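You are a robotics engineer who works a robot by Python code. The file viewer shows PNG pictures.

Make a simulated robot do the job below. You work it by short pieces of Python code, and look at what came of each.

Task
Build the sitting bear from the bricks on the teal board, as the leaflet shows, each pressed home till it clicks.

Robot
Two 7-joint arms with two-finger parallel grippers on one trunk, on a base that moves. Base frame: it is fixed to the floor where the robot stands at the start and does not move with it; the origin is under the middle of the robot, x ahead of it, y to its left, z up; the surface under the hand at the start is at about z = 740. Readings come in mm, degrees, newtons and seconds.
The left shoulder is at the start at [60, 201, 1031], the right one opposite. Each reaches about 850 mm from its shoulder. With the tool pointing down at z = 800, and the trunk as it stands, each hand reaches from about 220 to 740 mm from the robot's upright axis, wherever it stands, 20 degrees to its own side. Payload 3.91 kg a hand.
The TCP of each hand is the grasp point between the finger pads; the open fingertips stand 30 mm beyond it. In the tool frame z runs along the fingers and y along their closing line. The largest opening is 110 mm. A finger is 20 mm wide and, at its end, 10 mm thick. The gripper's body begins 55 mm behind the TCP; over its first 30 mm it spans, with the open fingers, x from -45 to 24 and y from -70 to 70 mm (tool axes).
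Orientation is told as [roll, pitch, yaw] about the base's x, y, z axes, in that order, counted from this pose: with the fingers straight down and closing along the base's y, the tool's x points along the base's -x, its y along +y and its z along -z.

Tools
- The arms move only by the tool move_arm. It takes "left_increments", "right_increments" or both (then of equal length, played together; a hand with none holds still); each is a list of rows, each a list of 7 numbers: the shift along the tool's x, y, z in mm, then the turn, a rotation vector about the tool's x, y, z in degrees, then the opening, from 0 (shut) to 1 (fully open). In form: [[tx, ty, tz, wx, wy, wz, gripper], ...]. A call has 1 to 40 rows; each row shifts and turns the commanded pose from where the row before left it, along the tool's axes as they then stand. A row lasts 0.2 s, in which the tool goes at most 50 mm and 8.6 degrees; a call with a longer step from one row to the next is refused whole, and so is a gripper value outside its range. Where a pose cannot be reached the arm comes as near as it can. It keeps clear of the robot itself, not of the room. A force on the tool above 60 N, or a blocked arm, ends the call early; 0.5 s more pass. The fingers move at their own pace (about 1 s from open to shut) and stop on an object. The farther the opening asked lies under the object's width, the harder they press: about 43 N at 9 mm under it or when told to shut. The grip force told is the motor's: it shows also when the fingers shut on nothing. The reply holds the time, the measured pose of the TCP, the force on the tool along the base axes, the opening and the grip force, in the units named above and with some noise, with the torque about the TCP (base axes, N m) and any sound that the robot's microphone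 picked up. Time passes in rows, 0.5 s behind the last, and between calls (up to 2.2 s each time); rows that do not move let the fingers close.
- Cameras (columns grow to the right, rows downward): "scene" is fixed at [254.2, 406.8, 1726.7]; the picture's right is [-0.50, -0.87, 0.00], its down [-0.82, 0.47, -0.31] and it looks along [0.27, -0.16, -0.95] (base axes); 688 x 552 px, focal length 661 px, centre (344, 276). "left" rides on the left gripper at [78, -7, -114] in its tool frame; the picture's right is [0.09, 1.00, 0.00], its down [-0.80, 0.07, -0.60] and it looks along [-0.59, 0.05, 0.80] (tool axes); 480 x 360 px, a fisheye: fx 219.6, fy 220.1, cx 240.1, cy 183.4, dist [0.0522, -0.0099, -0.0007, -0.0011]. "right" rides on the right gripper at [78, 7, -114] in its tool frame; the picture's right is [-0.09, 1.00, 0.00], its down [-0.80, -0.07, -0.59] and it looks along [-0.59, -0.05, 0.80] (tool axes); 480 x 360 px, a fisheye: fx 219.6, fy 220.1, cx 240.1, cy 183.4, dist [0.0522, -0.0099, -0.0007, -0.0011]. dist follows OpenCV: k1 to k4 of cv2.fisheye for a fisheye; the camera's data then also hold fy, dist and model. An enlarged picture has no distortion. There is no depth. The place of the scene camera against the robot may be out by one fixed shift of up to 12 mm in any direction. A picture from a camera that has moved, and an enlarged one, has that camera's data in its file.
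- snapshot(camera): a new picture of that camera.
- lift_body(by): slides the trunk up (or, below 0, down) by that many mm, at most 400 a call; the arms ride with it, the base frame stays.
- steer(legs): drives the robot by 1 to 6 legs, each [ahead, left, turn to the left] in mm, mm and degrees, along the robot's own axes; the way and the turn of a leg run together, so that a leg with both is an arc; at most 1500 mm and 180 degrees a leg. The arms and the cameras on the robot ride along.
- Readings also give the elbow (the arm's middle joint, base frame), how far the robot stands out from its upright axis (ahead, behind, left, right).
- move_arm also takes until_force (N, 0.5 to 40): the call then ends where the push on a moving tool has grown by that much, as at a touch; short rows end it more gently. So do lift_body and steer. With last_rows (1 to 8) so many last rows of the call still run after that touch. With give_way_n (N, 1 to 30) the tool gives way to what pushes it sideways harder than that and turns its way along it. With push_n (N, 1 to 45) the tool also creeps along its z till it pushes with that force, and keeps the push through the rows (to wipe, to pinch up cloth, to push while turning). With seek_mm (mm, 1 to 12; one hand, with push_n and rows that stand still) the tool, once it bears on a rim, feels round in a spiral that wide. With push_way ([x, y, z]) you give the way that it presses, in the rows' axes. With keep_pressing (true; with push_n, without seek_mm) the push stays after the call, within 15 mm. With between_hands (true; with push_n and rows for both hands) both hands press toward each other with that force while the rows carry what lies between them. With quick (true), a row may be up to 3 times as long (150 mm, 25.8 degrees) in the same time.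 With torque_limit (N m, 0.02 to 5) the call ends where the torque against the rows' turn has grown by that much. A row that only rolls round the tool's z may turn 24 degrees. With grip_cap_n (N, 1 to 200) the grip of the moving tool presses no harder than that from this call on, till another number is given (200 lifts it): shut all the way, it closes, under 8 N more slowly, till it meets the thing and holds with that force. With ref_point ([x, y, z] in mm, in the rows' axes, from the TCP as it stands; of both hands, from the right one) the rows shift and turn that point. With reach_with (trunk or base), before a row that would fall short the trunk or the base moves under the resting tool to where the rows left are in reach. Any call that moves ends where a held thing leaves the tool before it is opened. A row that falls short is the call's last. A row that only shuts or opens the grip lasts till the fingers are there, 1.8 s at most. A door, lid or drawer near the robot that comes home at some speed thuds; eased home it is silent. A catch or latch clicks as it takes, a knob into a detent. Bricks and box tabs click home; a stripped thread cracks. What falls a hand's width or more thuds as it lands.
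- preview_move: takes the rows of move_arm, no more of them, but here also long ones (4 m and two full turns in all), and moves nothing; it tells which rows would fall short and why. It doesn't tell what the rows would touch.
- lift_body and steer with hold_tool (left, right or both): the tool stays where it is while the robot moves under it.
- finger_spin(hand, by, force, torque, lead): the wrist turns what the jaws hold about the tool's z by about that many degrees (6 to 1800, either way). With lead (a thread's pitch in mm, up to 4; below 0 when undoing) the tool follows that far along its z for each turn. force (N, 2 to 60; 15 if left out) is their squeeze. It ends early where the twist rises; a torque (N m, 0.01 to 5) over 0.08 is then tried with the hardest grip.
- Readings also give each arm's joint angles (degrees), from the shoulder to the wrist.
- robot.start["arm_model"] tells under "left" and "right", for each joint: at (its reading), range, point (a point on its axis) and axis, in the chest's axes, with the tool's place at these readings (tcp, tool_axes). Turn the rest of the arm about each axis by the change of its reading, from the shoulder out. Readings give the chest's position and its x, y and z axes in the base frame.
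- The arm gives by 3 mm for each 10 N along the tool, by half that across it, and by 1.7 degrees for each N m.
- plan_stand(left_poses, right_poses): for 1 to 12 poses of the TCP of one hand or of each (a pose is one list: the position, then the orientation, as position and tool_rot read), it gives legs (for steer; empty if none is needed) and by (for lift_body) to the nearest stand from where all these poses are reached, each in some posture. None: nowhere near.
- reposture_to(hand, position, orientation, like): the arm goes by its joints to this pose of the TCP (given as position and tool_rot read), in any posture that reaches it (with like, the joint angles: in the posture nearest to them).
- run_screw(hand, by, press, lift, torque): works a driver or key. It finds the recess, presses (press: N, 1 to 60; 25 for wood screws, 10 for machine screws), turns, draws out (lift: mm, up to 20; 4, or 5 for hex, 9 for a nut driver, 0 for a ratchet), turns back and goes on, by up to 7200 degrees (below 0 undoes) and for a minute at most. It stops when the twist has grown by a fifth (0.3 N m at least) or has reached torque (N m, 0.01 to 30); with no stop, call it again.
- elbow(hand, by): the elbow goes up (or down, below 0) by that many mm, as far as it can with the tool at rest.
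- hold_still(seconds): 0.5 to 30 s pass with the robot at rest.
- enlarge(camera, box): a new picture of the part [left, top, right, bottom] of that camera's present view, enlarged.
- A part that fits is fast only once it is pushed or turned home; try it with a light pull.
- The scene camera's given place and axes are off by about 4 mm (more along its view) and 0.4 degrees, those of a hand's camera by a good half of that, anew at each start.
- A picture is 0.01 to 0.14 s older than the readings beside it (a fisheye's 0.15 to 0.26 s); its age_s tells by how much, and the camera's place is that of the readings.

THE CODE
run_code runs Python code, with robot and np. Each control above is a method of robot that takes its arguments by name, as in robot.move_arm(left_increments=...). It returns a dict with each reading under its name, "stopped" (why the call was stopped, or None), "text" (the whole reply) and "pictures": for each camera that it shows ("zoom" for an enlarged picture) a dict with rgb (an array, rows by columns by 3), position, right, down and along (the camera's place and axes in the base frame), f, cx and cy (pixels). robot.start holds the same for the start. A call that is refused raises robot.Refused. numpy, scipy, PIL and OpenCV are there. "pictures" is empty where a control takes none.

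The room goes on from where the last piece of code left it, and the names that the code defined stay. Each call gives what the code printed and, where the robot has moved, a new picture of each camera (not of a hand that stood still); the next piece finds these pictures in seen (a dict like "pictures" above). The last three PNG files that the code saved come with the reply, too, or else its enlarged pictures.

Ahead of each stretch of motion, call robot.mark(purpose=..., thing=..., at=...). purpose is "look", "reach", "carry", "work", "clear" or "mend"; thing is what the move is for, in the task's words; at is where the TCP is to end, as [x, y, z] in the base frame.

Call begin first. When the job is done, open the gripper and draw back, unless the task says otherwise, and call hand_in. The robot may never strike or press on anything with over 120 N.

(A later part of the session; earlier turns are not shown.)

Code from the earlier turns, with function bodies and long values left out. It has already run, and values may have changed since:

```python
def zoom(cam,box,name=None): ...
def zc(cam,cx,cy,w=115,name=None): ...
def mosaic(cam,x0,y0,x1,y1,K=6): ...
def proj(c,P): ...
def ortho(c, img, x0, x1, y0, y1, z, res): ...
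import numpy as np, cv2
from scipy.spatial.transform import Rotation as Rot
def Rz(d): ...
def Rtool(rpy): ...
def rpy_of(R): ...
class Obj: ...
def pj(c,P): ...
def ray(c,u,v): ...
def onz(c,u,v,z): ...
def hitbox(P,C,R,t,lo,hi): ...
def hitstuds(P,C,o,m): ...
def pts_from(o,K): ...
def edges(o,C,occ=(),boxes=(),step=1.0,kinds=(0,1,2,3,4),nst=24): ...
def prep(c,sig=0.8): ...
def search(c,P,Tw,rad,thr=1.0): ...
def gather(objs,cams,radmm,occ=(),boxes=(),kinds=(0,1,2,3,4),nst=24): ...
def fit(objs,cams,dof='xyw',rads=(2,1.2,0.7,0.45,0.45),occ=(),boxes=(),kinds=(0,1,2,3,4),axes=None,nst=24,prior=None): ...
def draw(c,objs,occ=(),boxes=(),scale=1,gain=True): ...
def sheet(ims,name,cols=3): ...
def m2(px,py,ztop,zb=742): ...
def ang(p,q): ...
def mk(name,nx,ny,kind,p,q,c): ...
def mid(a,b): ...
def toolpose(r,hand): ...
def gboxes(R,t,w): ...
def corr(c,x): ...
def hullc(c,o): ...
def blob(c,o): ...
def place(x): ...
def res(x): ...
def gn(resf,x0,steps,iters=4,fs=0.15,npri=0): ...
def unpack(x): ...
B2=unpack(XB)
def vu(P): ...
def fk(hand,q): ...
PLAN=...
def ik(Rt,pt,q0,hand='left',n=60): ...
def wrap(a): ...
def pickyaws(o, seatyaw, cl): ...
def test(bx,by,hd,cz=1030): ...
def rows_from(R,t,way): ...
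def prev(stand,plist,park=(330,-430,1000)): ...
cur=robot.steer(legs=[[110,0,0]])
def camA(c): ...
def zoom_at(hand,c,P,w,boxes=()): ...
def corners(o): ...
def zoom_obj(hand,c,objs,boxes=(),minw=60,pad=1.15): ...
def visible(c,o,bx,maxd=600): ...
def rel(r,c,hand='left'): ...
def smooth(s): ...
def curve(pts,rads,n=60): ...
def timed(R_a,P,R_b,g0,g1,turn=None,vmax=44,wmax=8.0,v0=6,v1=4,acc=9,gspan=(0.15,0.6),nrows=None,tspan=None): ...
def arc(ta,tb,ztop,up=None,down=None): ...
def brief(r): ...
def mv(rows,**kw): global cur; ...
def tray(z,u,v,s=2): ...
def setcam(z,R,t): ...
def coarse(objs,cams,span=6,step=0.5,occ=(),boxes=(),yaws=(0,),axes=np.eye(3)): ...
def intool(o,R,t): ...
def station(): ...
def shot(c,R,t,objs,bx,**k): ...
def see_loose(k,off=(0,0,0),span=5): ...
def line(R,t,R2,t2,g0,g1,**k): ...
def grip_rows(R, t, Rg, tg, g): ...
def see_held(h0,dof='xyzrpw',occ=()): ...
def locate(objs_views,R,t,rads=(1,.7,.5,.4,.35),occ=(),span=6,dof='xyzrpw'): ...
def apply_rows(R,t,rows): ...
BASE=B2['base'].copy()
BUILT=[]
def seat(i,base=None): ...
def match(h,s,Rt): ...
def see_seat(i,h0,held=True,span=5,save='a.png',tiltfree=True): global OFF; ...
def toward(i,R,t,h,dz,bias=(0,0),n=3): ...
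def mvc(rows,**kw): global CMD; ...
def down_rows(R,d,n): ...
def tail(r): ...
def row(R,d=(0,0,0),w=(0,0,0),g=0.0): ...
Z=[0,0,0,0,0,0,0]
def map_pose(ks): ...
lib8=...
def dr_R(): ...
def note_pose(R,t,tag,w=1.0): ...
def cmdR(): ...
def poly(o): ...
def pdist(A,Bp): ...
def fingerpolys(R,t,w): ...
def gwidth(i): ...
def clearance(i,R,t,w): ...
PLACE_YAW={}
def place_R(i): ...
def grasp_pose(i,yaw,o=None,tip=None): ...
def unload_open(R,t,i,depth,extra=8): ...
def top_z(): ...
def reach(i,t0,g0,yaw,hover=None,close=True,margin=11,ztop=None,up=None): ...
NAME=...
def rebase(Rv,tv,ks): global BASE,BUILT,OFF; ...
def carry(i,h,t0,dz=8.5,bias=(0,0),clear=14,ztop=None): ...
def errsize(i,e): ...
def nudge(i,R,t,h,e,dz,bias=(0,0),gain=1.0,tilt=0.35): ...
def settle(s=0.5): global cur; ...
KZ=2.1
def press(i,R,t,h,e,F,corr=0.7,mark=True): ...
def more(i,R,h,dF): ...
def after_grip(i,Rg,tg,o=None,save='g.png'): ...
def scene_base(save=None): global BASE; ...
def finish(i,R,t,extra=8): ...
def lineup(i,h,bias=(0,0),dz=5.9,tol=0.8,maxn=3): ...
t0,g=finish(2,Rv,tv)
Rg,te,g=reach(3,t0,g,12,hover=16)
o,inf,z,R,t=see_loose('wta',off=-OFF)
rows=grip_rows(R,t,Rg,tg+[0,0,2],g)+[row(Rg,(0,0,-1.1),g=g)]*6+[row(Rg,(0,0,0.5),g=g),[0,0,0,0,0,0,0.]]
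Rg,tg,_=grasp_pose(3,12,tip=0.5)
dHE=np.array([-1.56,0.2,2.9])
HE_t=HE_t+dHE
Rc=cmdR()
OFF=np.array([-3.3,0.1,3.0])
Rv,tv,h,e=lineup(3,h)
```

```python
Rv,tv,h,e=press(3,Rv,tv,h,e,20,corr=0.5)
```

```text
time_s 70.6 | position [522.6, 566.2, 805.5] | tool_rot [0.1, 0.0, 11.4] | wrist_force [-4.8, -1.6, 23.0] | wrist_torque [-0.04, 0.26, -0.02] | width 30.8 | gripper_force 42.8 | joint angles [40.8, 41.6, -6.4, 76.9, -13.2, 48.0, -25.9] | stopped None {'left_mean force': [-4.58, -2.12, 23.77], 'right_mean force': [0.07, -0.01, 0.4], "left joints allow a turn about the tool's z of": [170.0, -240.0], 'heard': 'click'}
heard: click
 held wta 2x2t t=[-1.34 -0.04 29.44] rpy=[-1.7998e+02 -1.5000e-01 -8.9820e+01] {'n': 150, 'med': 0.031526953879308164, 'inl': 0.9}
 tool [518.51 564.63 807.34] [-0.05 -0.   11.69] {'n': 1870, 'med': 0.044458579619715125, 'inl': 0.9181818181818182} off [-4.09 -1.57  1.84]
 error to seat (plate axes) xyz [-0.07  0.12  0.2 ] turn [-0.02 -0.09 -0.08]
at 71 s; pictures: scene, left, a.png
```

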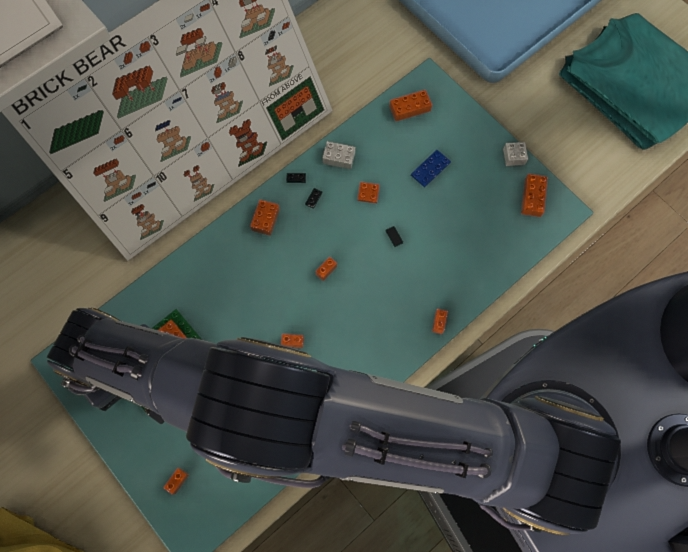

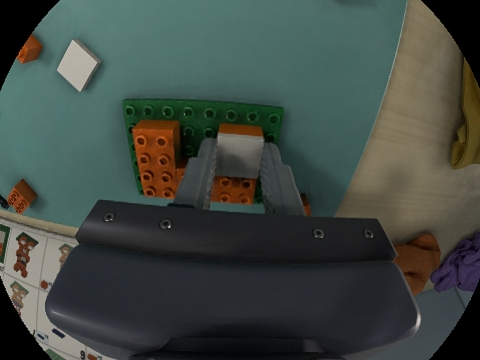

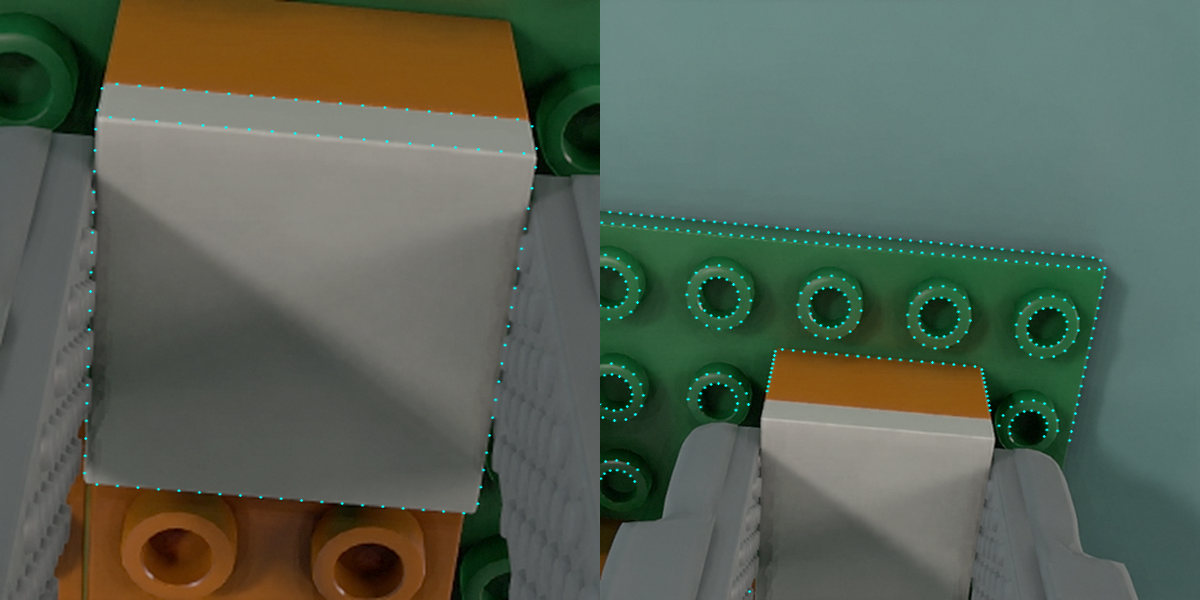

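```python
src=lib8.replace("DATA=[]","").replace("PLACE_YAW={}","PLACE_YAW=globals().get('PLACE_YAW',{})").replace("if close and not hover: rows+=[[0,0,0,0,0,0,g],[0,0,0,0,0,0,0.]]","rows+=[[0,0,0,0,0,0,g]]*2 if hover else [[0,0,0,0,0,0,g],[0,0,0,0,0,0,0.]]").replace("else 0.9)","else 0.7)")
lib8=src; exec(lib8)
def finish(i,R,t,Fcmd,extra=8):
    F=(cur.get('left_mean force') or cur['left_wrist_force'])[2]
    depth=0.5*(Fcmd+F)/KZ-1.2
    g=unload_open(R,t,i,max(depth,0),extra)
    if len(BUILT)==i: BUILT.append(seat(i))
    t2=t.copy(); t2[2]+=np.clip(cur['left_position'][2]+OFF[2]-t[2],-2,2)*0.7
    return t2,g
def pick_fine(i,yaw,g,tip=None):
    nm=PLAN[i][0]
    o,inf,z,R,t=see_loose(nm,off=-OFF); print(' seen',intool(o,R,t),inf,'map-reading',(B2[nm].t-o.t).round(1))
    assert inf['inl']>0.75 and np.linalg.norm(B2[nm].t-o.t-OFF)<6
    Rg,tg,_=grasp_pose(i,yaw,o,tip)
    Rc=cmdR(); d=tg-t
    rows=grip_rows(Rc,t,Rg,tg,g)+[[0,0,0,0,0,0,g],[0,0,0,0,0,0,0.]]
    mv(rows); tail(cur)
    Rg,tg,_=grasp_pose(i,yaw,None,tip)
    return after_grip(i,Rg,tg)
for y in (-32,58): R_,t_,_=grasp_pose(4,y); print(y,clearance(4,R_,t_,42.5))
t0,g=finish(3,Rv,tv,20)
yw=max((-32,58),key=lambda y:min(clearance(4,*grasp_pose(4,y)[:2],42.5)[0],12))
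Rg,te,g=reach(4,t0,g,yw,hover=15)
h,tv=pick_fine(4,yw,g)
carry(4,h,tv,dz=8.5)
Rv,tv,h,e=lineup(4,h)
```

```text
-32 (12.5, 'o12b')
58 (37.0, 'o12b')
time_s 71.9 | position [522.8, 566.8, 803.6] | tool_rot [-0.3, -0.4, 11.5] | wrist_force [0.5, 0.6, 0.3] | wrist_torque [-0.02, 0.0, 0.02] | width 39.6 | gripper_force 0.2 | joint angles [41.2, 41.2, -6.2, 77.5, -12.9, 47.6, -26.3] | stopped None {"left joints allow a turn about the tool's z of": [170.0, -240.0]}

 clearance (12.5, 'o12b') yaw -31.9
time_s 74.4 | position [489.3, 420.5, 794.6] | tool_rot [0.2, -0.3, -32.0] | wrist_force [0.0, 0.0, -0.5] | wrist_torque [0.0, 0.01, -0.01] | width 41.8 | gripper_force 0.0 | joint angles [33.6, 32.7, -0.9, 106.8, -30.6, 32.4, -41.6] | stopped None {'left_mean force': [-0.47, -0.13, -0.31], 'right_mean force': [-0.38, -0.52, -0.58], "left joints allow a turn about the tool's z of": [150.0, -290.0]}

 seen wtb 2x2t t=[-1.35 -0.9  45.17] rpy=[179.7    0.2  -90.07] {'n': 151, 'med': 0.012103530243460628, 'inl': 1.0} map-reading [-4.1  0.9  2.7]
time_s 76.5 | position [491.3, 419.6, 780.8] | tool_rot [-0.1, -0.1, -32.0] | wrist_force [0.0, -0.7, 1.7] | wrist_torque [-0.04, -0.02, -0.01] | width 30.4 | gripper_force 42.8 | joint angles [33.3, 35.1, -1.5, 106.1, -31.1, 30.9, -40.7] | stopped None {'left_mean force': [0.1, 0.28, 0.74], 'right_mean force': [-0.46, -0.01, 0.32], "left joints allow a turn about the tool's z of": [150.0, -290.0]}

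 held wtb 2x2t t=[8.100e-01 3.000e-02 3.138e+01] rpy=[179.8   -0.45 -89.67] {'n': 150, 'med': 0.030804651652362507, 'inl': 0.96}
 tool [486.55 419.08 783.51] aim [486.16 419.97 782.82] reading+off [487.2 418.  782.6] rot [ -0.    -0.   -31.93]
time_s 79.0 | position [538.5, 504.8, 812.8] | tool_rot [-0.1, -0.2, 11.9] | wrist_force [-0.1, -0.2, 0.2] | wrist_torque [0.0, -0.02, -0.04] | width 30.4 | gripper_force 42.6 | joint angles [33.6, 38.1, -6.9, 85.8, -15.9, 44.6, -16.6] | stopped None {'left_mean force': [0.06, -0.3, -0.01], 'right_mean force': [0.07, 0.1, -0.02], "left joints allow a turn about the tool's z of": [180.0, -240.0]}

 aim [533.44 502.58 817.58] [-0.45 -0.2  11.92]
 held wtb 2x2t t=[ 1.09 -0.08 30.87] rpy=[ 1.7963e+02 -7.0000e-02 -8.9490e+01] {'n': 151, 'med': 0.024949516418963476, 'inl': 0.9470198675496688}
 tool [534.7  502.84 816.79] [-0.11 -0.23 12.02] {'n': 2012, 'med': 0.05257911405851838, 'inl': 0.882703777335984} off [-3.8  -1.96  3.99]
 error to seat (plate axes) xyz [ 0.08 -1.01  8.22] turn [ 0.15  0.03 -0.08]
time_s 79.9 | position [536.4, 502.5, 813.7] | tool_rot [-0.2, -0.2, 11.6] | wrist_force [0.5, 0.0, 0.4] | wrist_torque [0.0, 0.03, 0.03] | width 30.4 | gripper_force 43.4 | joint angles [33.5, 38.0, -6.9, 86.2, -15.9, 44.2, -16.4] | stopped None {'left_mean force': [-0.01, -0.19, -0.37], 'right_mean force': [0.48, -0.01, -0.17], "left joints allow a turn about the tool's z of": [180.0, -240.0]}
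 held wtb 2x2t t=[ 1.08 -0.07 30.88] rpy=[ 1.7965e+02 -1.3000e-01 -8.9510e+01] {'n': 150, 'med': 0.028056773256463084, 'inl': 0.9333333333333333}
 tool [533.43 501.13 815.55] [-0.15 -0.28 11.95] {'n': 1976, 'med': 0.05533265342888202, 'inl': 0.8967611336032388} off [-2.97 -1.37  1.85]
 error to seat (plate axes) xyz [-1.36  0.53  6.97] turn [ 0.07  0.02 -0.13]
time_s 80.6 | position [536.6, 505.0, 813.1] | tool_rot [-0.2, -0.2, 11.6] | wrist_force [0.8, -0.4, 0.2] | wrist_torque [0.01, -0.02, 0.0] | width 30.4 | gripper_force 43.2 | joint angles [33.8, 38.2, -6.9, 85.9, -15.9, 44.2, -16.8] | stopped None {'left_mean force': [0.35, 0.03, -0.17], 'right_mean force': [0.74, 0.61, 0.02], "left joints allow a turn about the tool's z of": [180.0, -240.0]}
 held wtb 2x2t t=[ 1.03 -0.05 30.97] rpy=[ 1.7972e+02 -1.0000e-01 -8.9520e+01] {'n': 151, 'med': 0.030496416865824712, 'inl': 0.9139072847682119}
 tool [533.01 503.48 814.79] [-0.18 -0.31 11.95] {'n': 1983, 'med': 0.056681734800152525, 'inl': 0.875945537065053} off [-3.59 -1.52  1.69]
 error to seat (plate axes) xyz [1.03 0.4  6.12] turn [-0.04  0.08 -0.12]
time_s 81.3 | position [537.6, 503.6, 810.7] | tool_rot [-0.2, -0.2, 11.6] | wrist_force [0.0, 0.3, -0.4] | wrist_torque [-0.06, -0.03, -0.02] | width 30.4 | gripper_force 42.3 | joint angles [33.6, 38.3, -6.9, 85.9, -15.9, 44.2, -16.5] | stopped None {'left_mean force': [0.16, -0.1, -0.35], 'right_mean force': [0.2, 0.15, 0.15], "left joints allow a turn about the tool's z of": [180.0, -240.0]}
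 held wtb 2x2t t=[ 1.06 -0.07 30.92] rpy=[ 1.7966e+02 -1.3000e-01 -8.9520e+01] {'n': 151, 'med': 0.027834765957785525, 'inl': 0.9403973509933775}
 tool [534.3  502.18 813.95] [-0.16 -0.28 11.95] {'n': 1993, 'med': 0.051961510575739944, 'inl': 0.8906171600602107} off [-3.3  -1.42  3.25]
 error to seat (plate axes) xyz [-0.51 -0.56  5.33] turn [ 0.06  0.02 -0.12]
 size 0.77
at 81 s; pictures: scene, left, g.png, a.png
```

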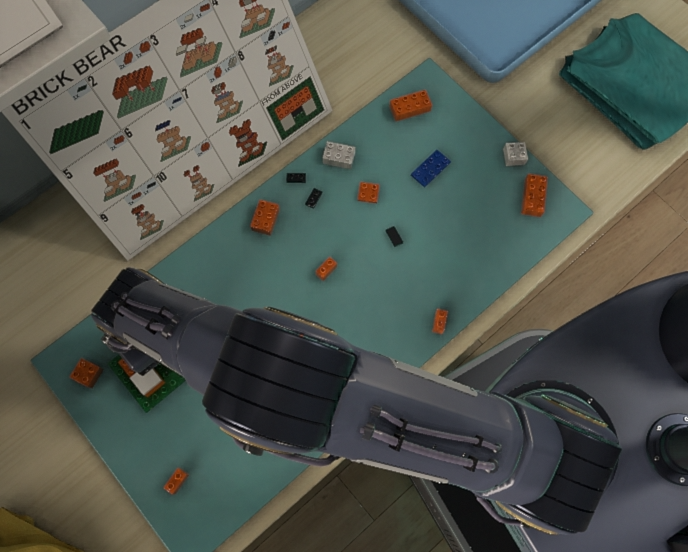

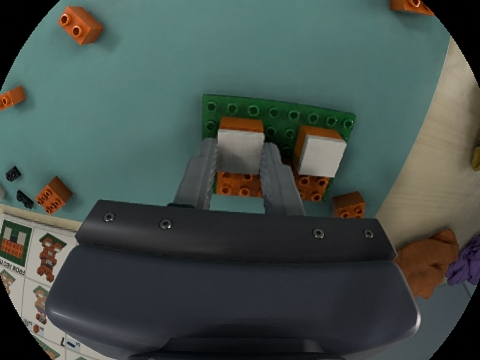

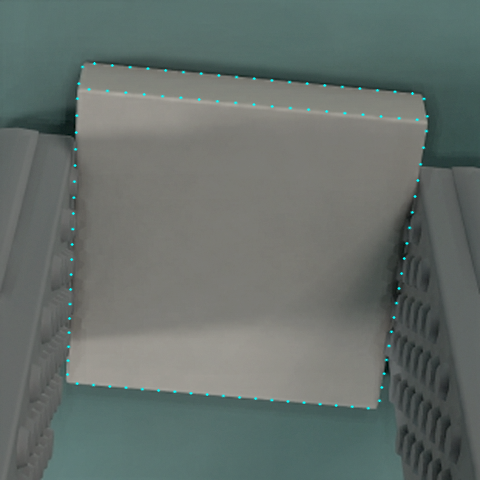

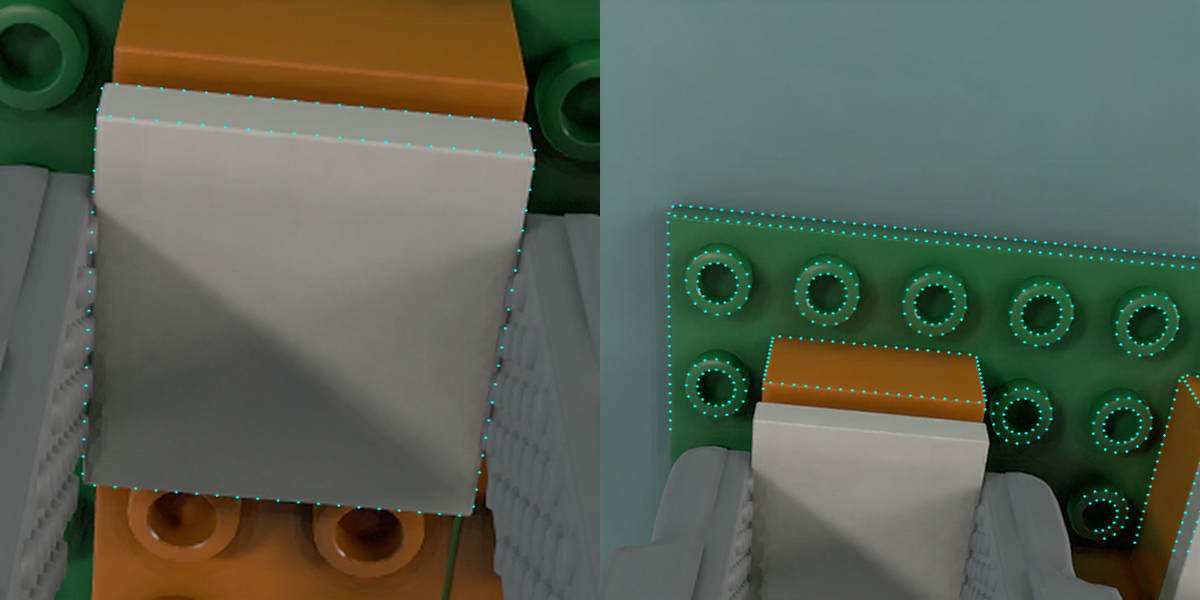

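```python
def lineup(i,h,bias=(0,0),dz=5.9,tol=0.9,maxn=3):
    R,t,h,e=see_seat(i,h)
    for k in range(maxn):
        if errsize(i,e)<tol and e[2]<9.5 and np.hypot(e[3],e[4])<0.9: break
        assert np.hypot(e[0],e[1])<8 and 3.5<e[2]<14
        m=np.hypot(e[0],e[1]); gain=1.0 if m>3 else max(0.6,1-0.45/m) if k else max(0.7,1-0.3/m)
        R,t,h,e=nudge(i,R,t,h,e,max(dz,5.6) if k==0 else max(min(e[2],dz),5.3),bias=bias if m>2.5 else (0,0),gain=gain)
    print(' size',round(errsize(i,e),2))
    return R,t,h,e
Rv,tv,h,e=press(4,Rv,tv,h,e,20,corr=0.4)
```

```text
time_s 83.0 | position [537.9, 504.5, 805.4] | tool_rot [-0.4, -0.3, 11.7] | wrist_force [-3.2, -1.3, 19.3] | wrist_torque [0.06, 0.12, -0.04] | width 30.4 | gripper_force 42.3 | joint angles [34.3, 39.4, -6.6, 85.3, -15.5, 43.7, -17.1] | stopped None {'left_mean force': [-2.51, -1.32, 19.44], 'right_mean force': [0.18, 0.11, -0.4], "left joints allow a turn about the tool's z of": [180.0, -240.0], 'heard': 'click'}
heard: click
 held wtb 2x2t t=[ 1.25 -0.06 29.91] rpy=[179.49  -0.6  -89.64] {'n': 151, 'med': 0.025706286795271316, 'inl': 0.9205298013245033}
 tool [533.58 502.56 807.98] [-0.45 -0.44 11.83] {'n': 1862, 'med': 0.05361406081900126, 'inl': 0.8990332975295381} off [-4.32 -1.94  2.58]
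 error to seat (plate axes) xyz [-0.13  0.19  0.36] turn [ 0.07 -0.15 -0.11]
at 83 s; pictures: scene, left, a.png
```

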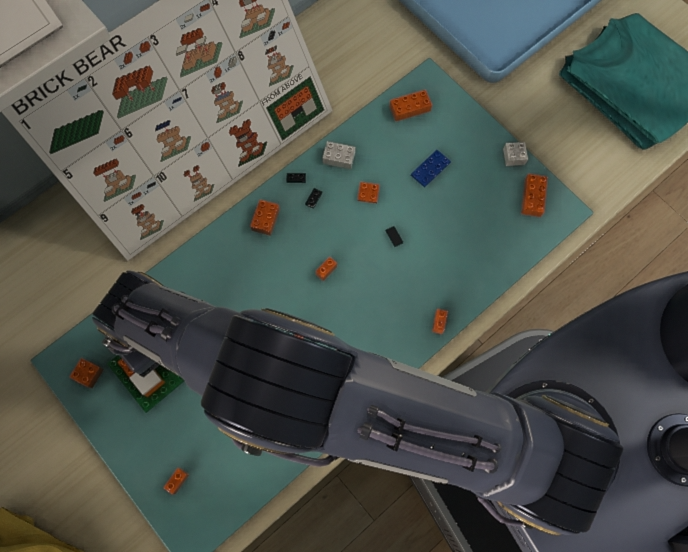

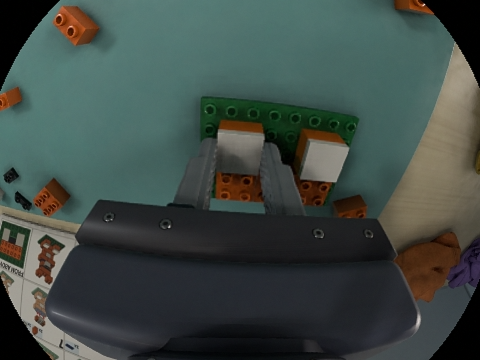

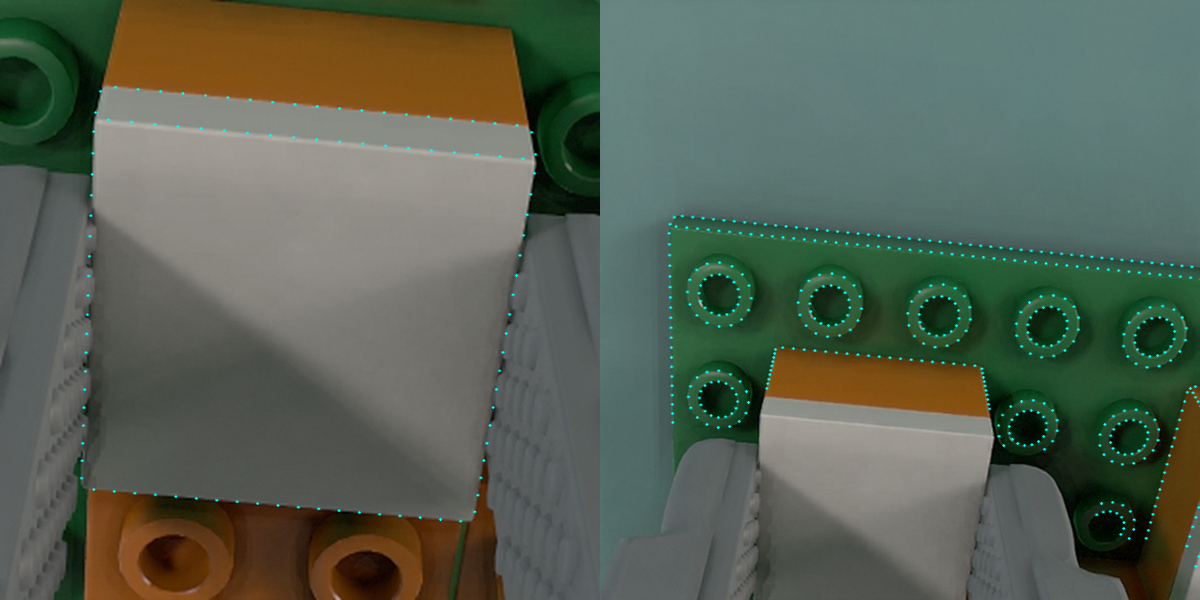

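```python
PLACE_YAW[5]=-180
t0,g=finish(4,Rv,tv,20)
Rg,tg,g=reach(5,t0,g,-40)
scene_base('s.png')
h,tv=after_grip(5,Rg,tg)
```

```text
time_s 84.1 | position [536.4, 504.1, 805.0] | tool_rot [-0.4, -0.3, 11.8] | wrist_force [-0.1, 0.3, 0.4] | wrist_torque [-0.03, 0.02, 0.02] | width 39.7 | gripper_force 0.1 | joint angles [34.1, 39.0, -6.8, 86.1, -15.6, 43.3, -16.9] | stopped None {"left joints allow a turn about the tool's z of": [180.0, -240.0]}

 clearance (41.7, 'w22') yaw -40.4
time_s 89.5 | position [488.9, -94.9, 787.7] | tool_rot [-0.2, 0.0, -40.3] | wrist_force [1.1, 1.1, 0.6] | wrist_torque [-0.01, 0.06, 0.02] | width 30.5 | gripper_force 43.1 | joint angles [-37.2, 62.8, 3.4, 96.0, -30.4, 38.3, 25.7] | stopped None {'left_mean force': [-0.14, 0.15, 0.11], 'right_mean force': [-0.12, -0.25, 0.03], "left joints allow a turn about the tool's z of": [220.0, -210.0]}

 scene: plate base 8x6p t=[542.94 538.08 752.1 ] rpy=[  0.     0.   101.58] {'n': 2754, 'med': 0.09667854987141028, 'inl': 0.8264342774146696} shift [0.9  1.29 0.  ]
 held o24d 4x2b t=[-1.320e+00 -3.000e-02  3.886e+01] rpy=[-1.7990e+02  1.3000e-01 -1.7947e+02] {'n': 605, 'med': 0.044107234401229205, 'inl': 0.9074380165289256}
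 tool [482.48 -94.22 790.98] aim [483.9  -94.59 789.62] reading+off [484.6 -96.8 790.3] rot [-1.000e-02 -1.000e-02 -4.037e+01]
at 90 s; pictures: scene, left, s.png, g.png
```

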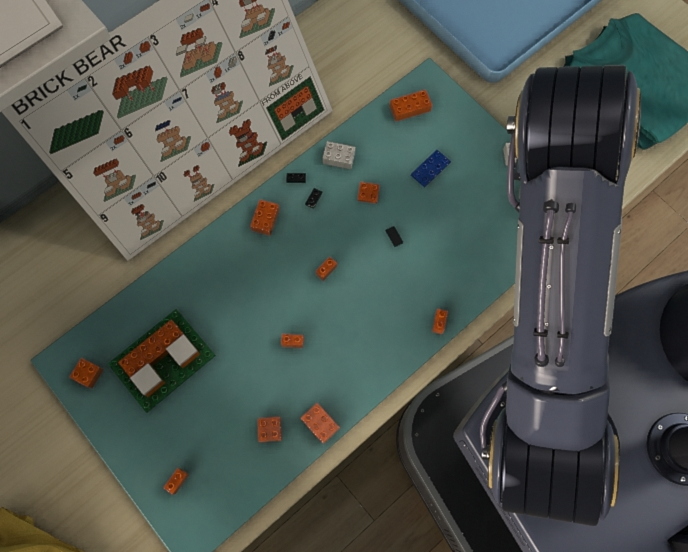

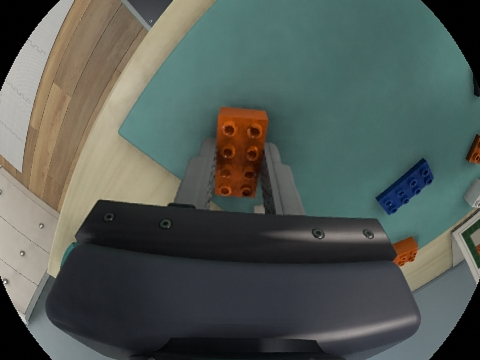

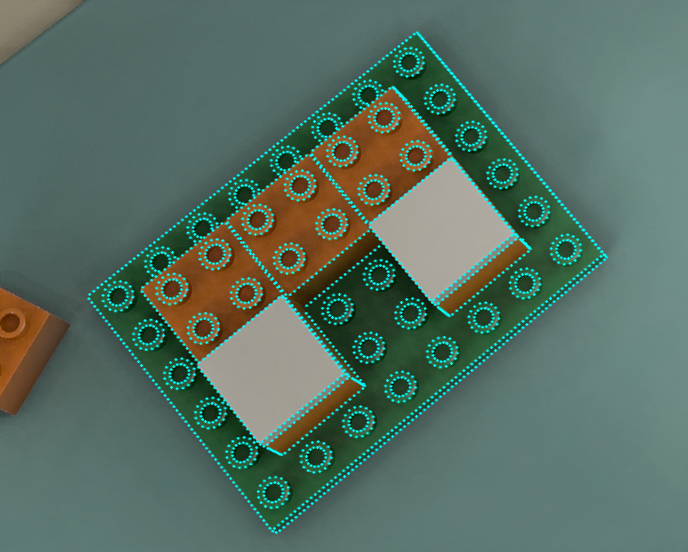

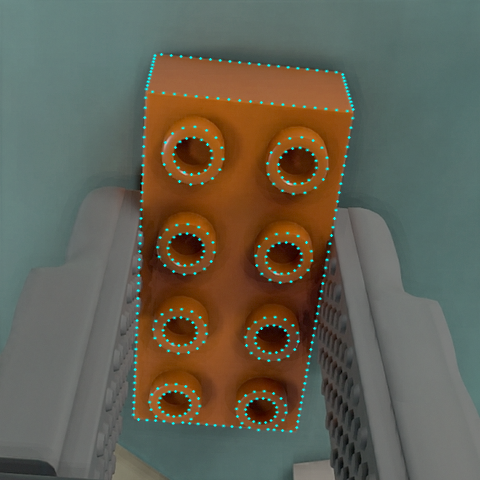

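```python
def lineup(i,h,bias=(0,0),dz=5.9,tol=0.9,maxn=3,ok=None,always=False):
    R,t,h,e=see_seat(i,h)
    for k in range(maxn):
        if errsize(i,e)<tol and e[2]<9.5 and np.hypot(e[3],e[4])<0.9 and (ok is None or ok(e)): break
        assert np.hypot(e[0],e[1])<8 and 3.5<e[2]<14
        b=np.array(bias if (always or np.hypot(e[0],e[1])>2.5) else (0,0),float)
        m=np.hypot(*(e[:2]-b)); gain=1.0 if m>3 else max(0.6,1-0.45/m) if k else max(0.7,1-0.3/m)
        R,t,h,e=nudge(i,R,t,h,e,max(dz,5.6) if k==0 else max(min(e[2],dz),5.3),bias=b,gain=gain)
    print(' size',round(errsize(i,e),2))
    return R,t,h,e
carry(5,h,tv,dz=10,bias=(0,-2.5))
Rv,tv,h,e=see_seat(5,h)
```

```text
time_s 94.0 | position [566.3, 544.9, 822.0] | tool_rot [-0.1, 0.2, -78.0] | wrist_force [0.3, 0.6, 0.3] | wrist_torque [-0.03, 0.0, -0.02] | width 30.5 | gripper_force 43.1 | joint angles [46.2, 43.3, 12.3, 72.4, -29.8, 55.6, -101.0] | stopped None {'left_mean force': [-0.27, -0.05, -0.1], 'right_mean force': [0.19, 0.08, 0.06], "left joints allow a turn about the tool's z of": [80.0, -320.0]}

 aim [560.91 543.02 826.56] [ -0.1    0.13 -77.89]
 held o24d 4x2b t=[-1.290e+00  2.000e-02  3.881e+01] rpy=[-1.7978e+02  4.0000e-02 -1.7959e+02] {'n': 612, 'med': 0.042068273684148505, 'inl': 0.8872549019607843}
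 tool [563.8  544.45 824.94] [-2.600e-01 -1.000e-02 -7.804e+01] {'n': 1845, 'med': 0.07467056469719585, 'inl': 0.8205962059620596} off [-2.5  -0.45  2.94]
 error to seat (plate axes) xyz [ 0.76 -5.56  8.43] turn [ 0.04  0.05 -0.03]
at 94 s; pictures: scene, left, a.png
```

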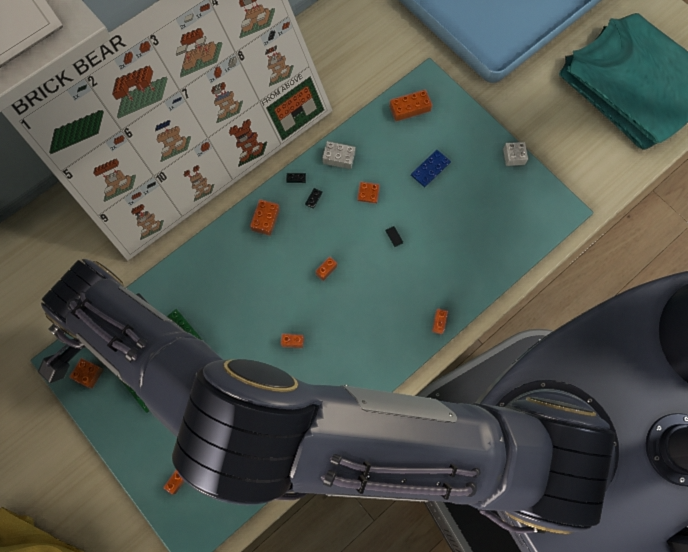

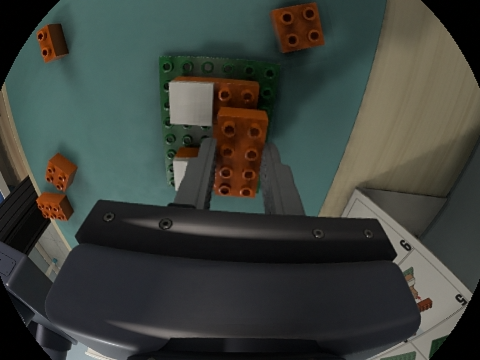

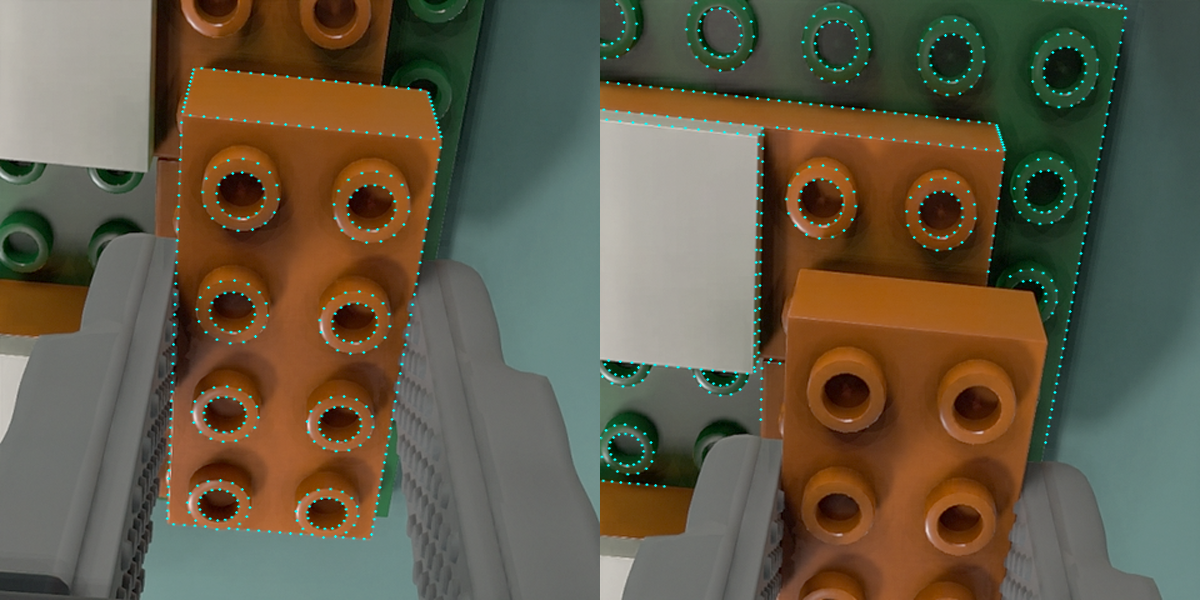

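```python
def slide_in(i,R,t,h,e,dz=5.2,bias=(0,0),f1=0.4):
    s,Rs,ts=match(h,seat(i),R); w=Rot.from_matrix(Rs@R.T).as_rotvec(degrees=True)
    if np.hypot(*w[:2])<0.35: w[:2]=0
    if abs(w[2])<0.15: w[2]=0
    R2=Rot.from_rotvec(w,degrees=True).as_matrix()@R
    d=s.t+BASE.R@[bias[0],bias[1],dz]-(R2@h.t+t)
    mv([row(R,d*[f1,f1,1],w),row(R,d*[(1-f1)/2,(1-f1)/2,0]),row(R,d*[(1-f1)/2,(1-f1)/2,0]),Z,Z])
    return see_seat(i,h)
Rv,tv,h,e=slide_in(5,Rv,tv,h,e,bias=(0,-0.1),f1=0.3); print(errsize(5,e))
```

```text
time_s 95.3 | position [562.2, 543.6, 820.2] | tool_rot [-0.1, 0.2, -78.0] | wrist_force [-0.1, -1.0, 0.1] | wrist_torque [0.0, 0.0, -0.02] | width 30.5 | gripper_force 42.9 | joint angles [46.6, 42.8, 12.2, 73.9, -29.9, 54.6, -101.0] | stopped None {'left_mean force': [-0.28, -0.15, -0.19], 'right_mean force': [-0.08, -0.02, 0.02], "left joints allow a turn about the tool's z of": [80.0, -320.0]}
 held o24d 4x2b t=[-1.33  0.08 38.86] rpy=[-1.7968e+02  6.0000e-02 -1.7961e+02] {'n': 612, 'med': 0.05000000850039023, 'inl': 0.869281045751634}
 tool [558.47 543.46 821.74] [-2.6e-01  1.0e-02 -7.8e+01] {'n': 1792, 'med': 0.07192106262478842, 'inl': 0.8309151785714286} off [-3.73 -0.14  1.54]
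 error to seat (plate axes) xyz [ 0.84 -0.2   5.18] turn [-0.05  0.05  0.03]
0.8676368953751514
at 95 s; pictures: scene, left, a.png
```

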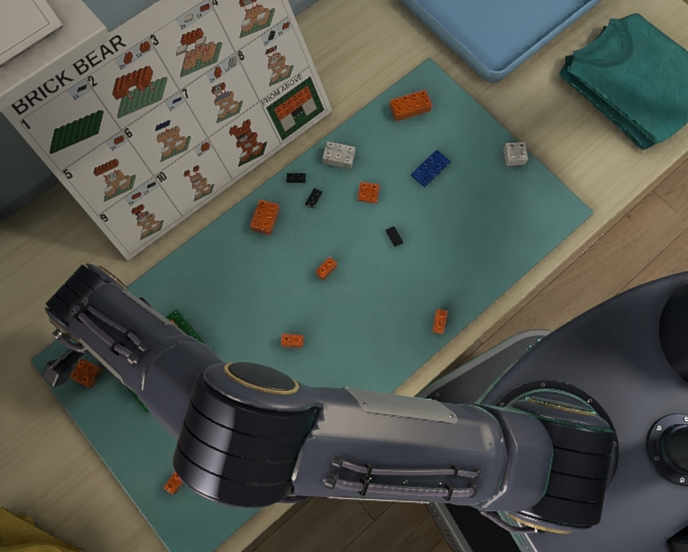

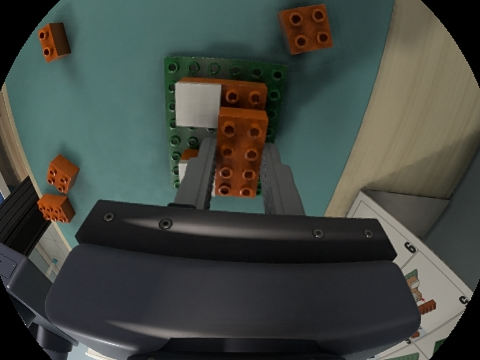

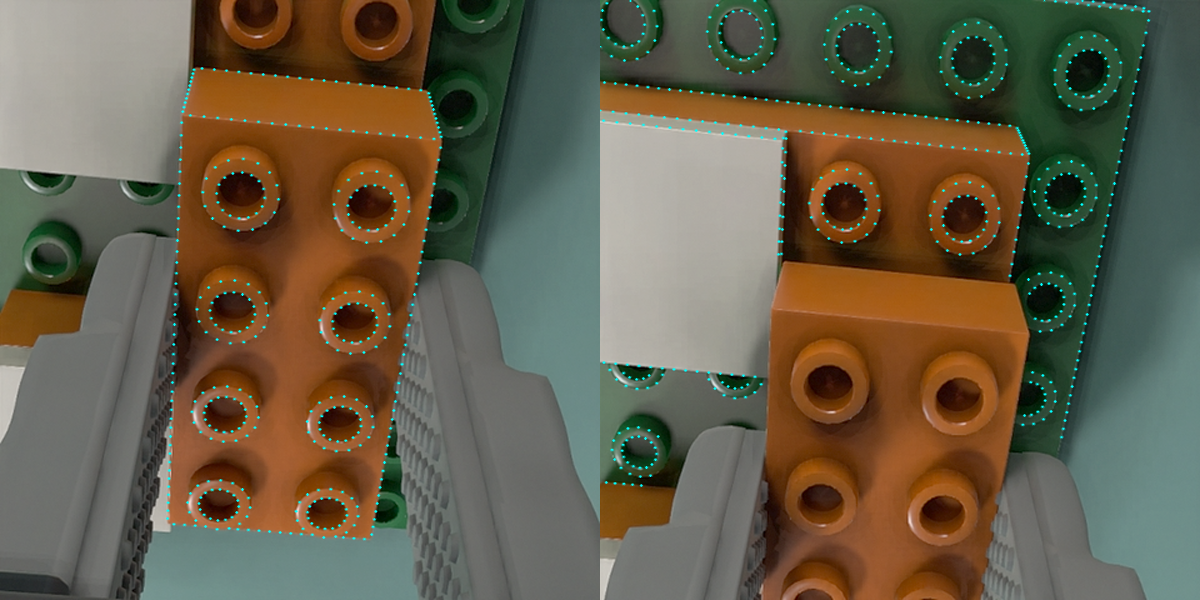

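```python
Rv,tv,h,e=press(5,Rv,tv,h,e,34,corr=0.7)
```

```text
time_s 97.2 | position [560.8, 543.2, 813.9] | tool_rot [0.1, 0.4, -78.1] | wrist_force [-3.5, 1.1, 33.8] | wrist_torque [-0.23, 0.26, -0.06] | width 30.5 | gripper_force 42.9 | joint angles [46.5, 43.9, 11.9, 73.3, -30.2, 53.9, -100.8] | stopped None {'left_mean force': [-5.05, 1.13, 34.39], 'right_mean force': [-0.13, 0.05, 0.31], "left joints allow a turn about the tool's z of": [80.0, -320.0], 'heard': 'click'}
heard: click
 held o24d 4x2b t=[-1.370e+00  2.000e-02  3.876e+01] rpy=[-179.81    0.32 -179.6 ] {'n': 610, 'med': 0.04749566840952993, 'inl': 0.9081967213114754}
 tool [558.46 542.47 816.34] [-6.000e-02  2.400e-01 -7.799e+01] {'n': 1743, 'med': 0.07392278512913547, 'inl': 0.8238668961560528} off [-2.34 -0.73  2.44]
 error to seat (plate axes) xyz [-0.03 -0.07 -0.12] turn [-0.14  0.08  0.03]
at 97 s; pictures: scene, left, a.png
```

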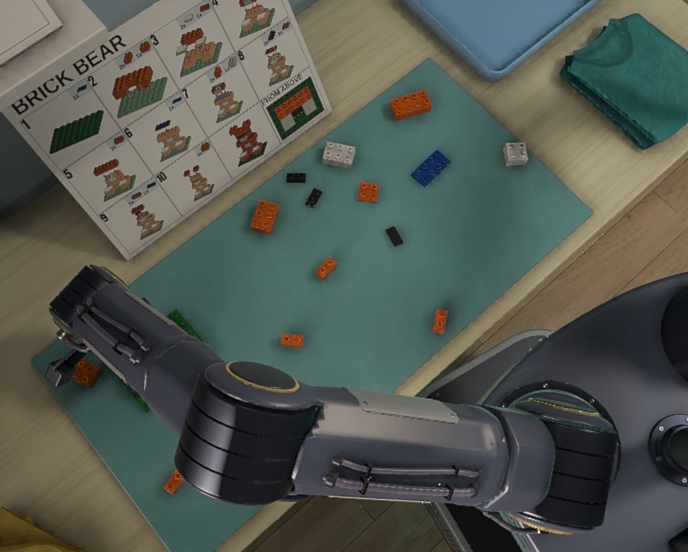

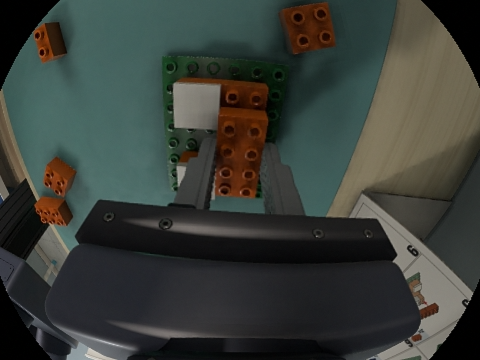

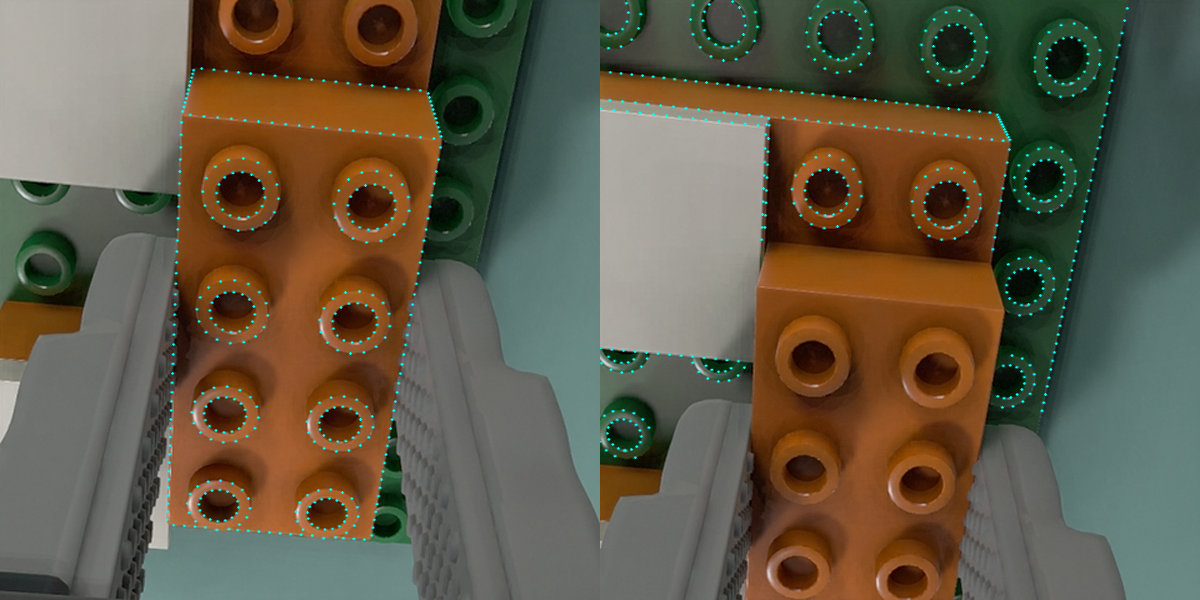

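```python
PLAN[6]=('o12b',)+PLAN[6][1:]; PLAN[8]=('o12a',)+PLAN[8][1:]
PLACE_YAW[6]=-180; PLACE_YAW[7]=-180
t0,g=finish(5,Rv,tv,34)
Rg,tg,g=reach(6,t0,g,-34)
scene_base()
h,tv=after_grip(6,Rg,tg)
carry(6,h,tv,dz=9)
Rv,tv,h,e=lineup(6,h)
```

```text
time_s 98.3 | position [561.8, 542.8, 811.5] | tool_rot [-0.4, 0.0, -78.1] | wrist_force [-0.1, 0.0, 0.2] | wrist_torque [-0.01, -0.02, -0.01] | width 39.3 | gripper_force 0.0 | joint angles [46.5, 43.8, 11.9, 73.7, -30.0, 54.0, -100.7] | stopped None {"left joints allow a turn about the tool's z of": [80.0, -320.0]}

 clearance (80.2, 'o23b') yaw -33.5
time_s 101.9 | position [470.8, 356.4, 787.7] | tool_rot [-0.1, 0.1, -33.6] | wrist_force [-0.4, -0.4, 1.5] | wrist_torque [0.0, 0.0, 0.02] | width 30.1 | gripper_force 43.3 | joint angles [23.9, 32.4, -4.7, 116.8, -36.7, 26.0, -28.6] | stopped None {'left_mean force': [-0.07, 0.3, 0.44], 'right_mean force': [0.0, -0.07, -0.02], "left joints allow a turn about the tool's z of": [170.0, -290.0]}

 scene: plate base 8x6p t=[543.13 538.03 752.1 ] rpy=[  0.     0.   101.59] {'n': 2692, 'med': 0.09782206950450097, 'inl': 0.8161218424962853} shift [ 0.19 -0.06  0.  ]
 held o12b 2x1b t=[-1.07 -0.09 38.8 ] rpy=[ 1.7935e+02  1.1000e-01 -8.9660e+01] {'n': 239, 'med': 0.05310295313286463, 'inl': 0.9079497907949791}
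 tool [467.8  356.86 790.93] aim [469.05 356.79 789.62] reading+off [468.5 355.7 790.1] rot [  0.    -0.   -33.56]
time_s 104.8 | position [557.2, 565.3, 841.0] | tool_rot [0.1, -0.5, -78.1] | wrist_force [0.0, -0.4, -0.5] | wrist_torque [0.01, 0.0, -0.01] | width 30.1 | gripper_force 42.9 | joint angles [48.2, 41.7, 12.4, 70.1, -27.3, 58.5, -105.7] | stopped None {'left_mean force': [0.04, 0.42, 0.0], 'right_mean force': [0.07, -0.28, -0.38], "left joints allow a turn about the tool's z of": [80.0, -320.0]}

 aim [553.69 566.23 844.69] [  0.1   -0.65 -78.06]
 held o12b 2x1b t=[-9.800e-01  2.000e-02  3.865e+01] rpy=[179.37  -0.18 -89.79] {'n': 240, 'med': 0.057606168062555474, 'inl': 0.9041666666666667}
 tool [554.35 565.04 843.92] [ 2.000e-02 -6.800e-01 -7.817e+01] {'n': 2192, 'med': 0.0864184942353831, 'inl': 0.8316605839416058} off [-2.85 -0.26  2.92]
 error to seat (plate axes) xyz [-1.23 -0.46  8.38] turn [-0.2   0.04  0.03]
time_s 105.7 | position [556.3, 567.0, 837.9] | tool_rot [0.1, -0.5, -78.1] | wrist_force [-0.5, -0.7, 0.8] | wrist_torque [0.04, -0.03, -0.02] | width 30.1 | gripper_force 43.2 | joint angles [48.3, 42.0, 12.3, 70.1, -27.3, 58.2, -105.7] | stopped None {'left_mean force': [0.25, -0.01, 0.39], 'right_mean force': [0.35, -0.54, -0.36], "left joints allow a turn about the tool's z of": [80.0, -320.0]}
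 held o12b 2x1b t=[-1.03 -0.   38.78] rpy=[ 1.7934e+02 -1.5000e-01 -8.9770e+01] {'n': 240, 'med': 0.0636366652377603, 'inl': 0.9041666666666667}
 tool [553.5  565.98 841.21] [  0.17  -0.62 -78.09] {'n': 2152, 'med': 0.08574432599757331, 'inl': 0.8355018587360595} off [-2.8  -1.02  3.31]
 error to seat (plate axes) xyz [-0.14  0.11  5.54] turn [-0.32 -0.05  0.09]
 size 0.19
at 106 s; pictures: scene, left, g.png, a.png
```

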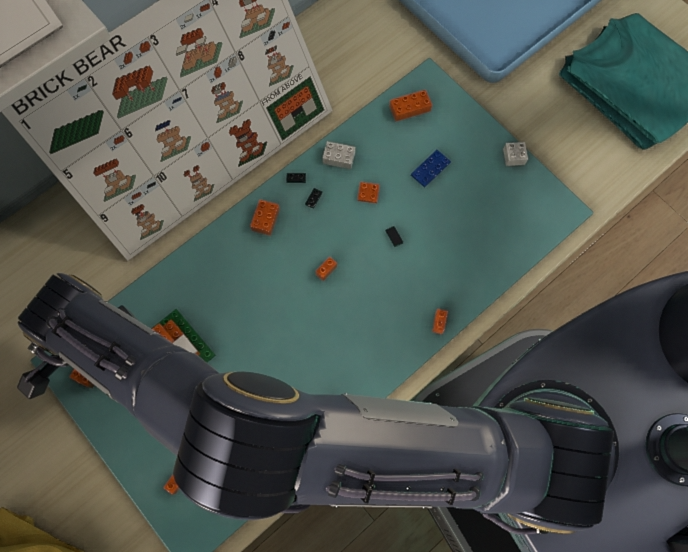

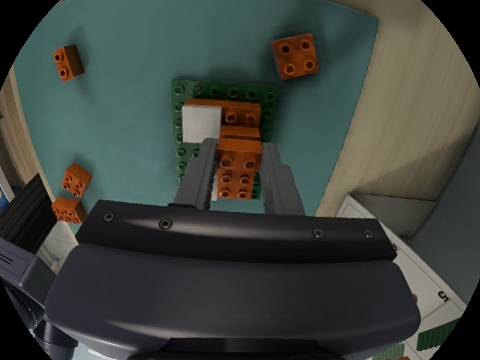

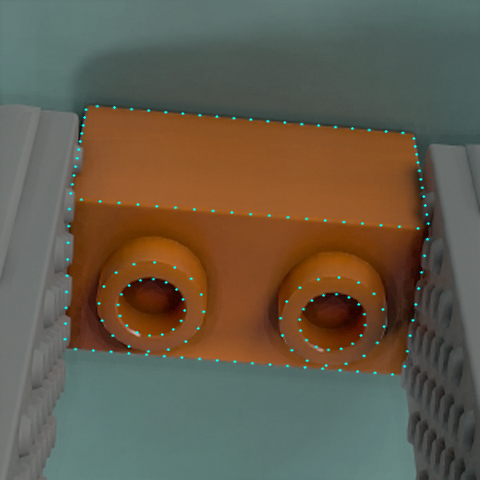

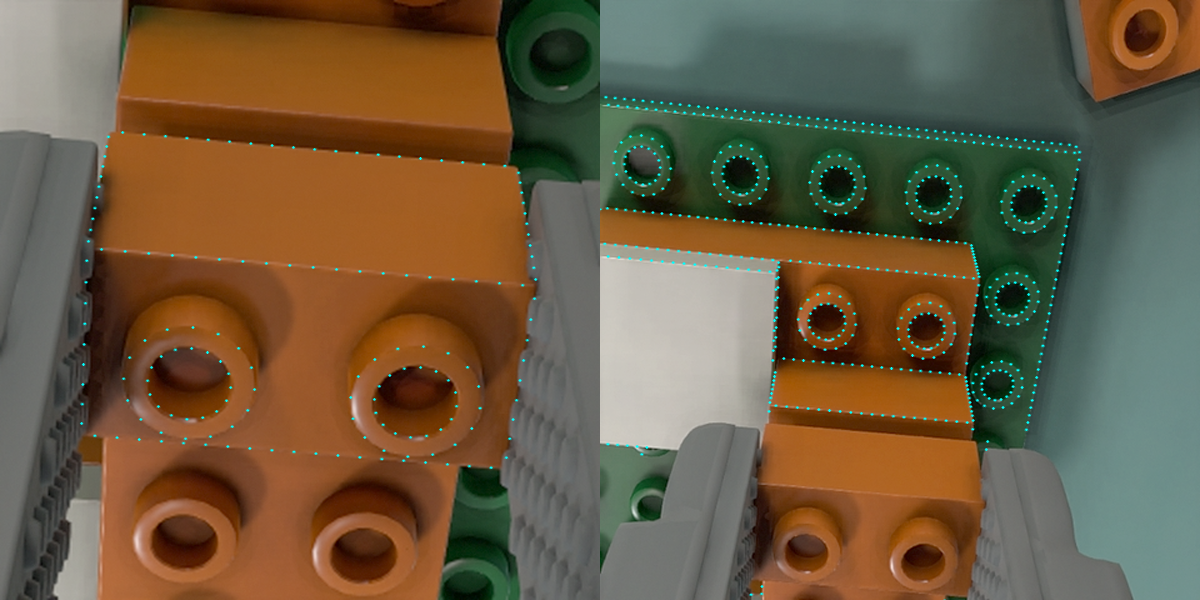

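```python
def home(e): return cur.get('heard')=='click' and abs(e[2])<0.7 and np.hypot(e[0],e[1])<0.5
Rv,tv,h,e=press(6,Rv,tv,h,e,15,corr=0.4)
assert home(e)
t0,g=finish(6,Rv,tv,15)
Rg,tg,g=reach(7,t0,g,-26)
scene_base('s.png')
h,tv=after_grip(7,Rg,tg)
carry(7,h,tv,dz=9,bias=(-4.5,0))
Rv,tv,h,e=lineup(7,h,bias=(0.2,0))
```

```text
time_s 107.2 | position [556.0, 567.4, 837.4] | tool_rot [0.1, -0.2, -78.1] | wrist_force [-2.4, 1.9, 19.5] | wrist_torque [-0.11, 0.22, -0.04] | width 30.1 | gripper_force 43.2 | joint angles [48.2, 42.6, 12.1, 69.5, -27.5, 58.1, -105.7] | stopped None {'left_mean force': [-2.19, 1.4, 19.9], 'right_mean force': [-0.16, 0.06, 0.02], "left joints allow a turn about the tool's z of": [80.0, -320.0]}

 held o12b 2x1b t=[-1.070e+00  2.000e-02  3.889e+01] rpy=[179.25  -0.18 -89.8 ] {'n': 240, 'med': 0.06045799456430197, 'inl': 0.9125}
 tool [553.91 566.62 838.92] [  0.11  -0.33 -78.1 ] {'n': 2118, 'med': 0.0885454138862663, 'inl': 0.8356940509915014} off [-2.09 -0.78  1.52]
 error to seat (plate axes) xyz [ 0.56 -0.4   3.14] turn [-0.29 -0.42  0.11]
Traceback (most recent call last):
  File "code53", line 4, in <module>
    assert home(e)
           ~~~~^^^
AssertionError
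at 107 s; pictures: scene, a.png
```

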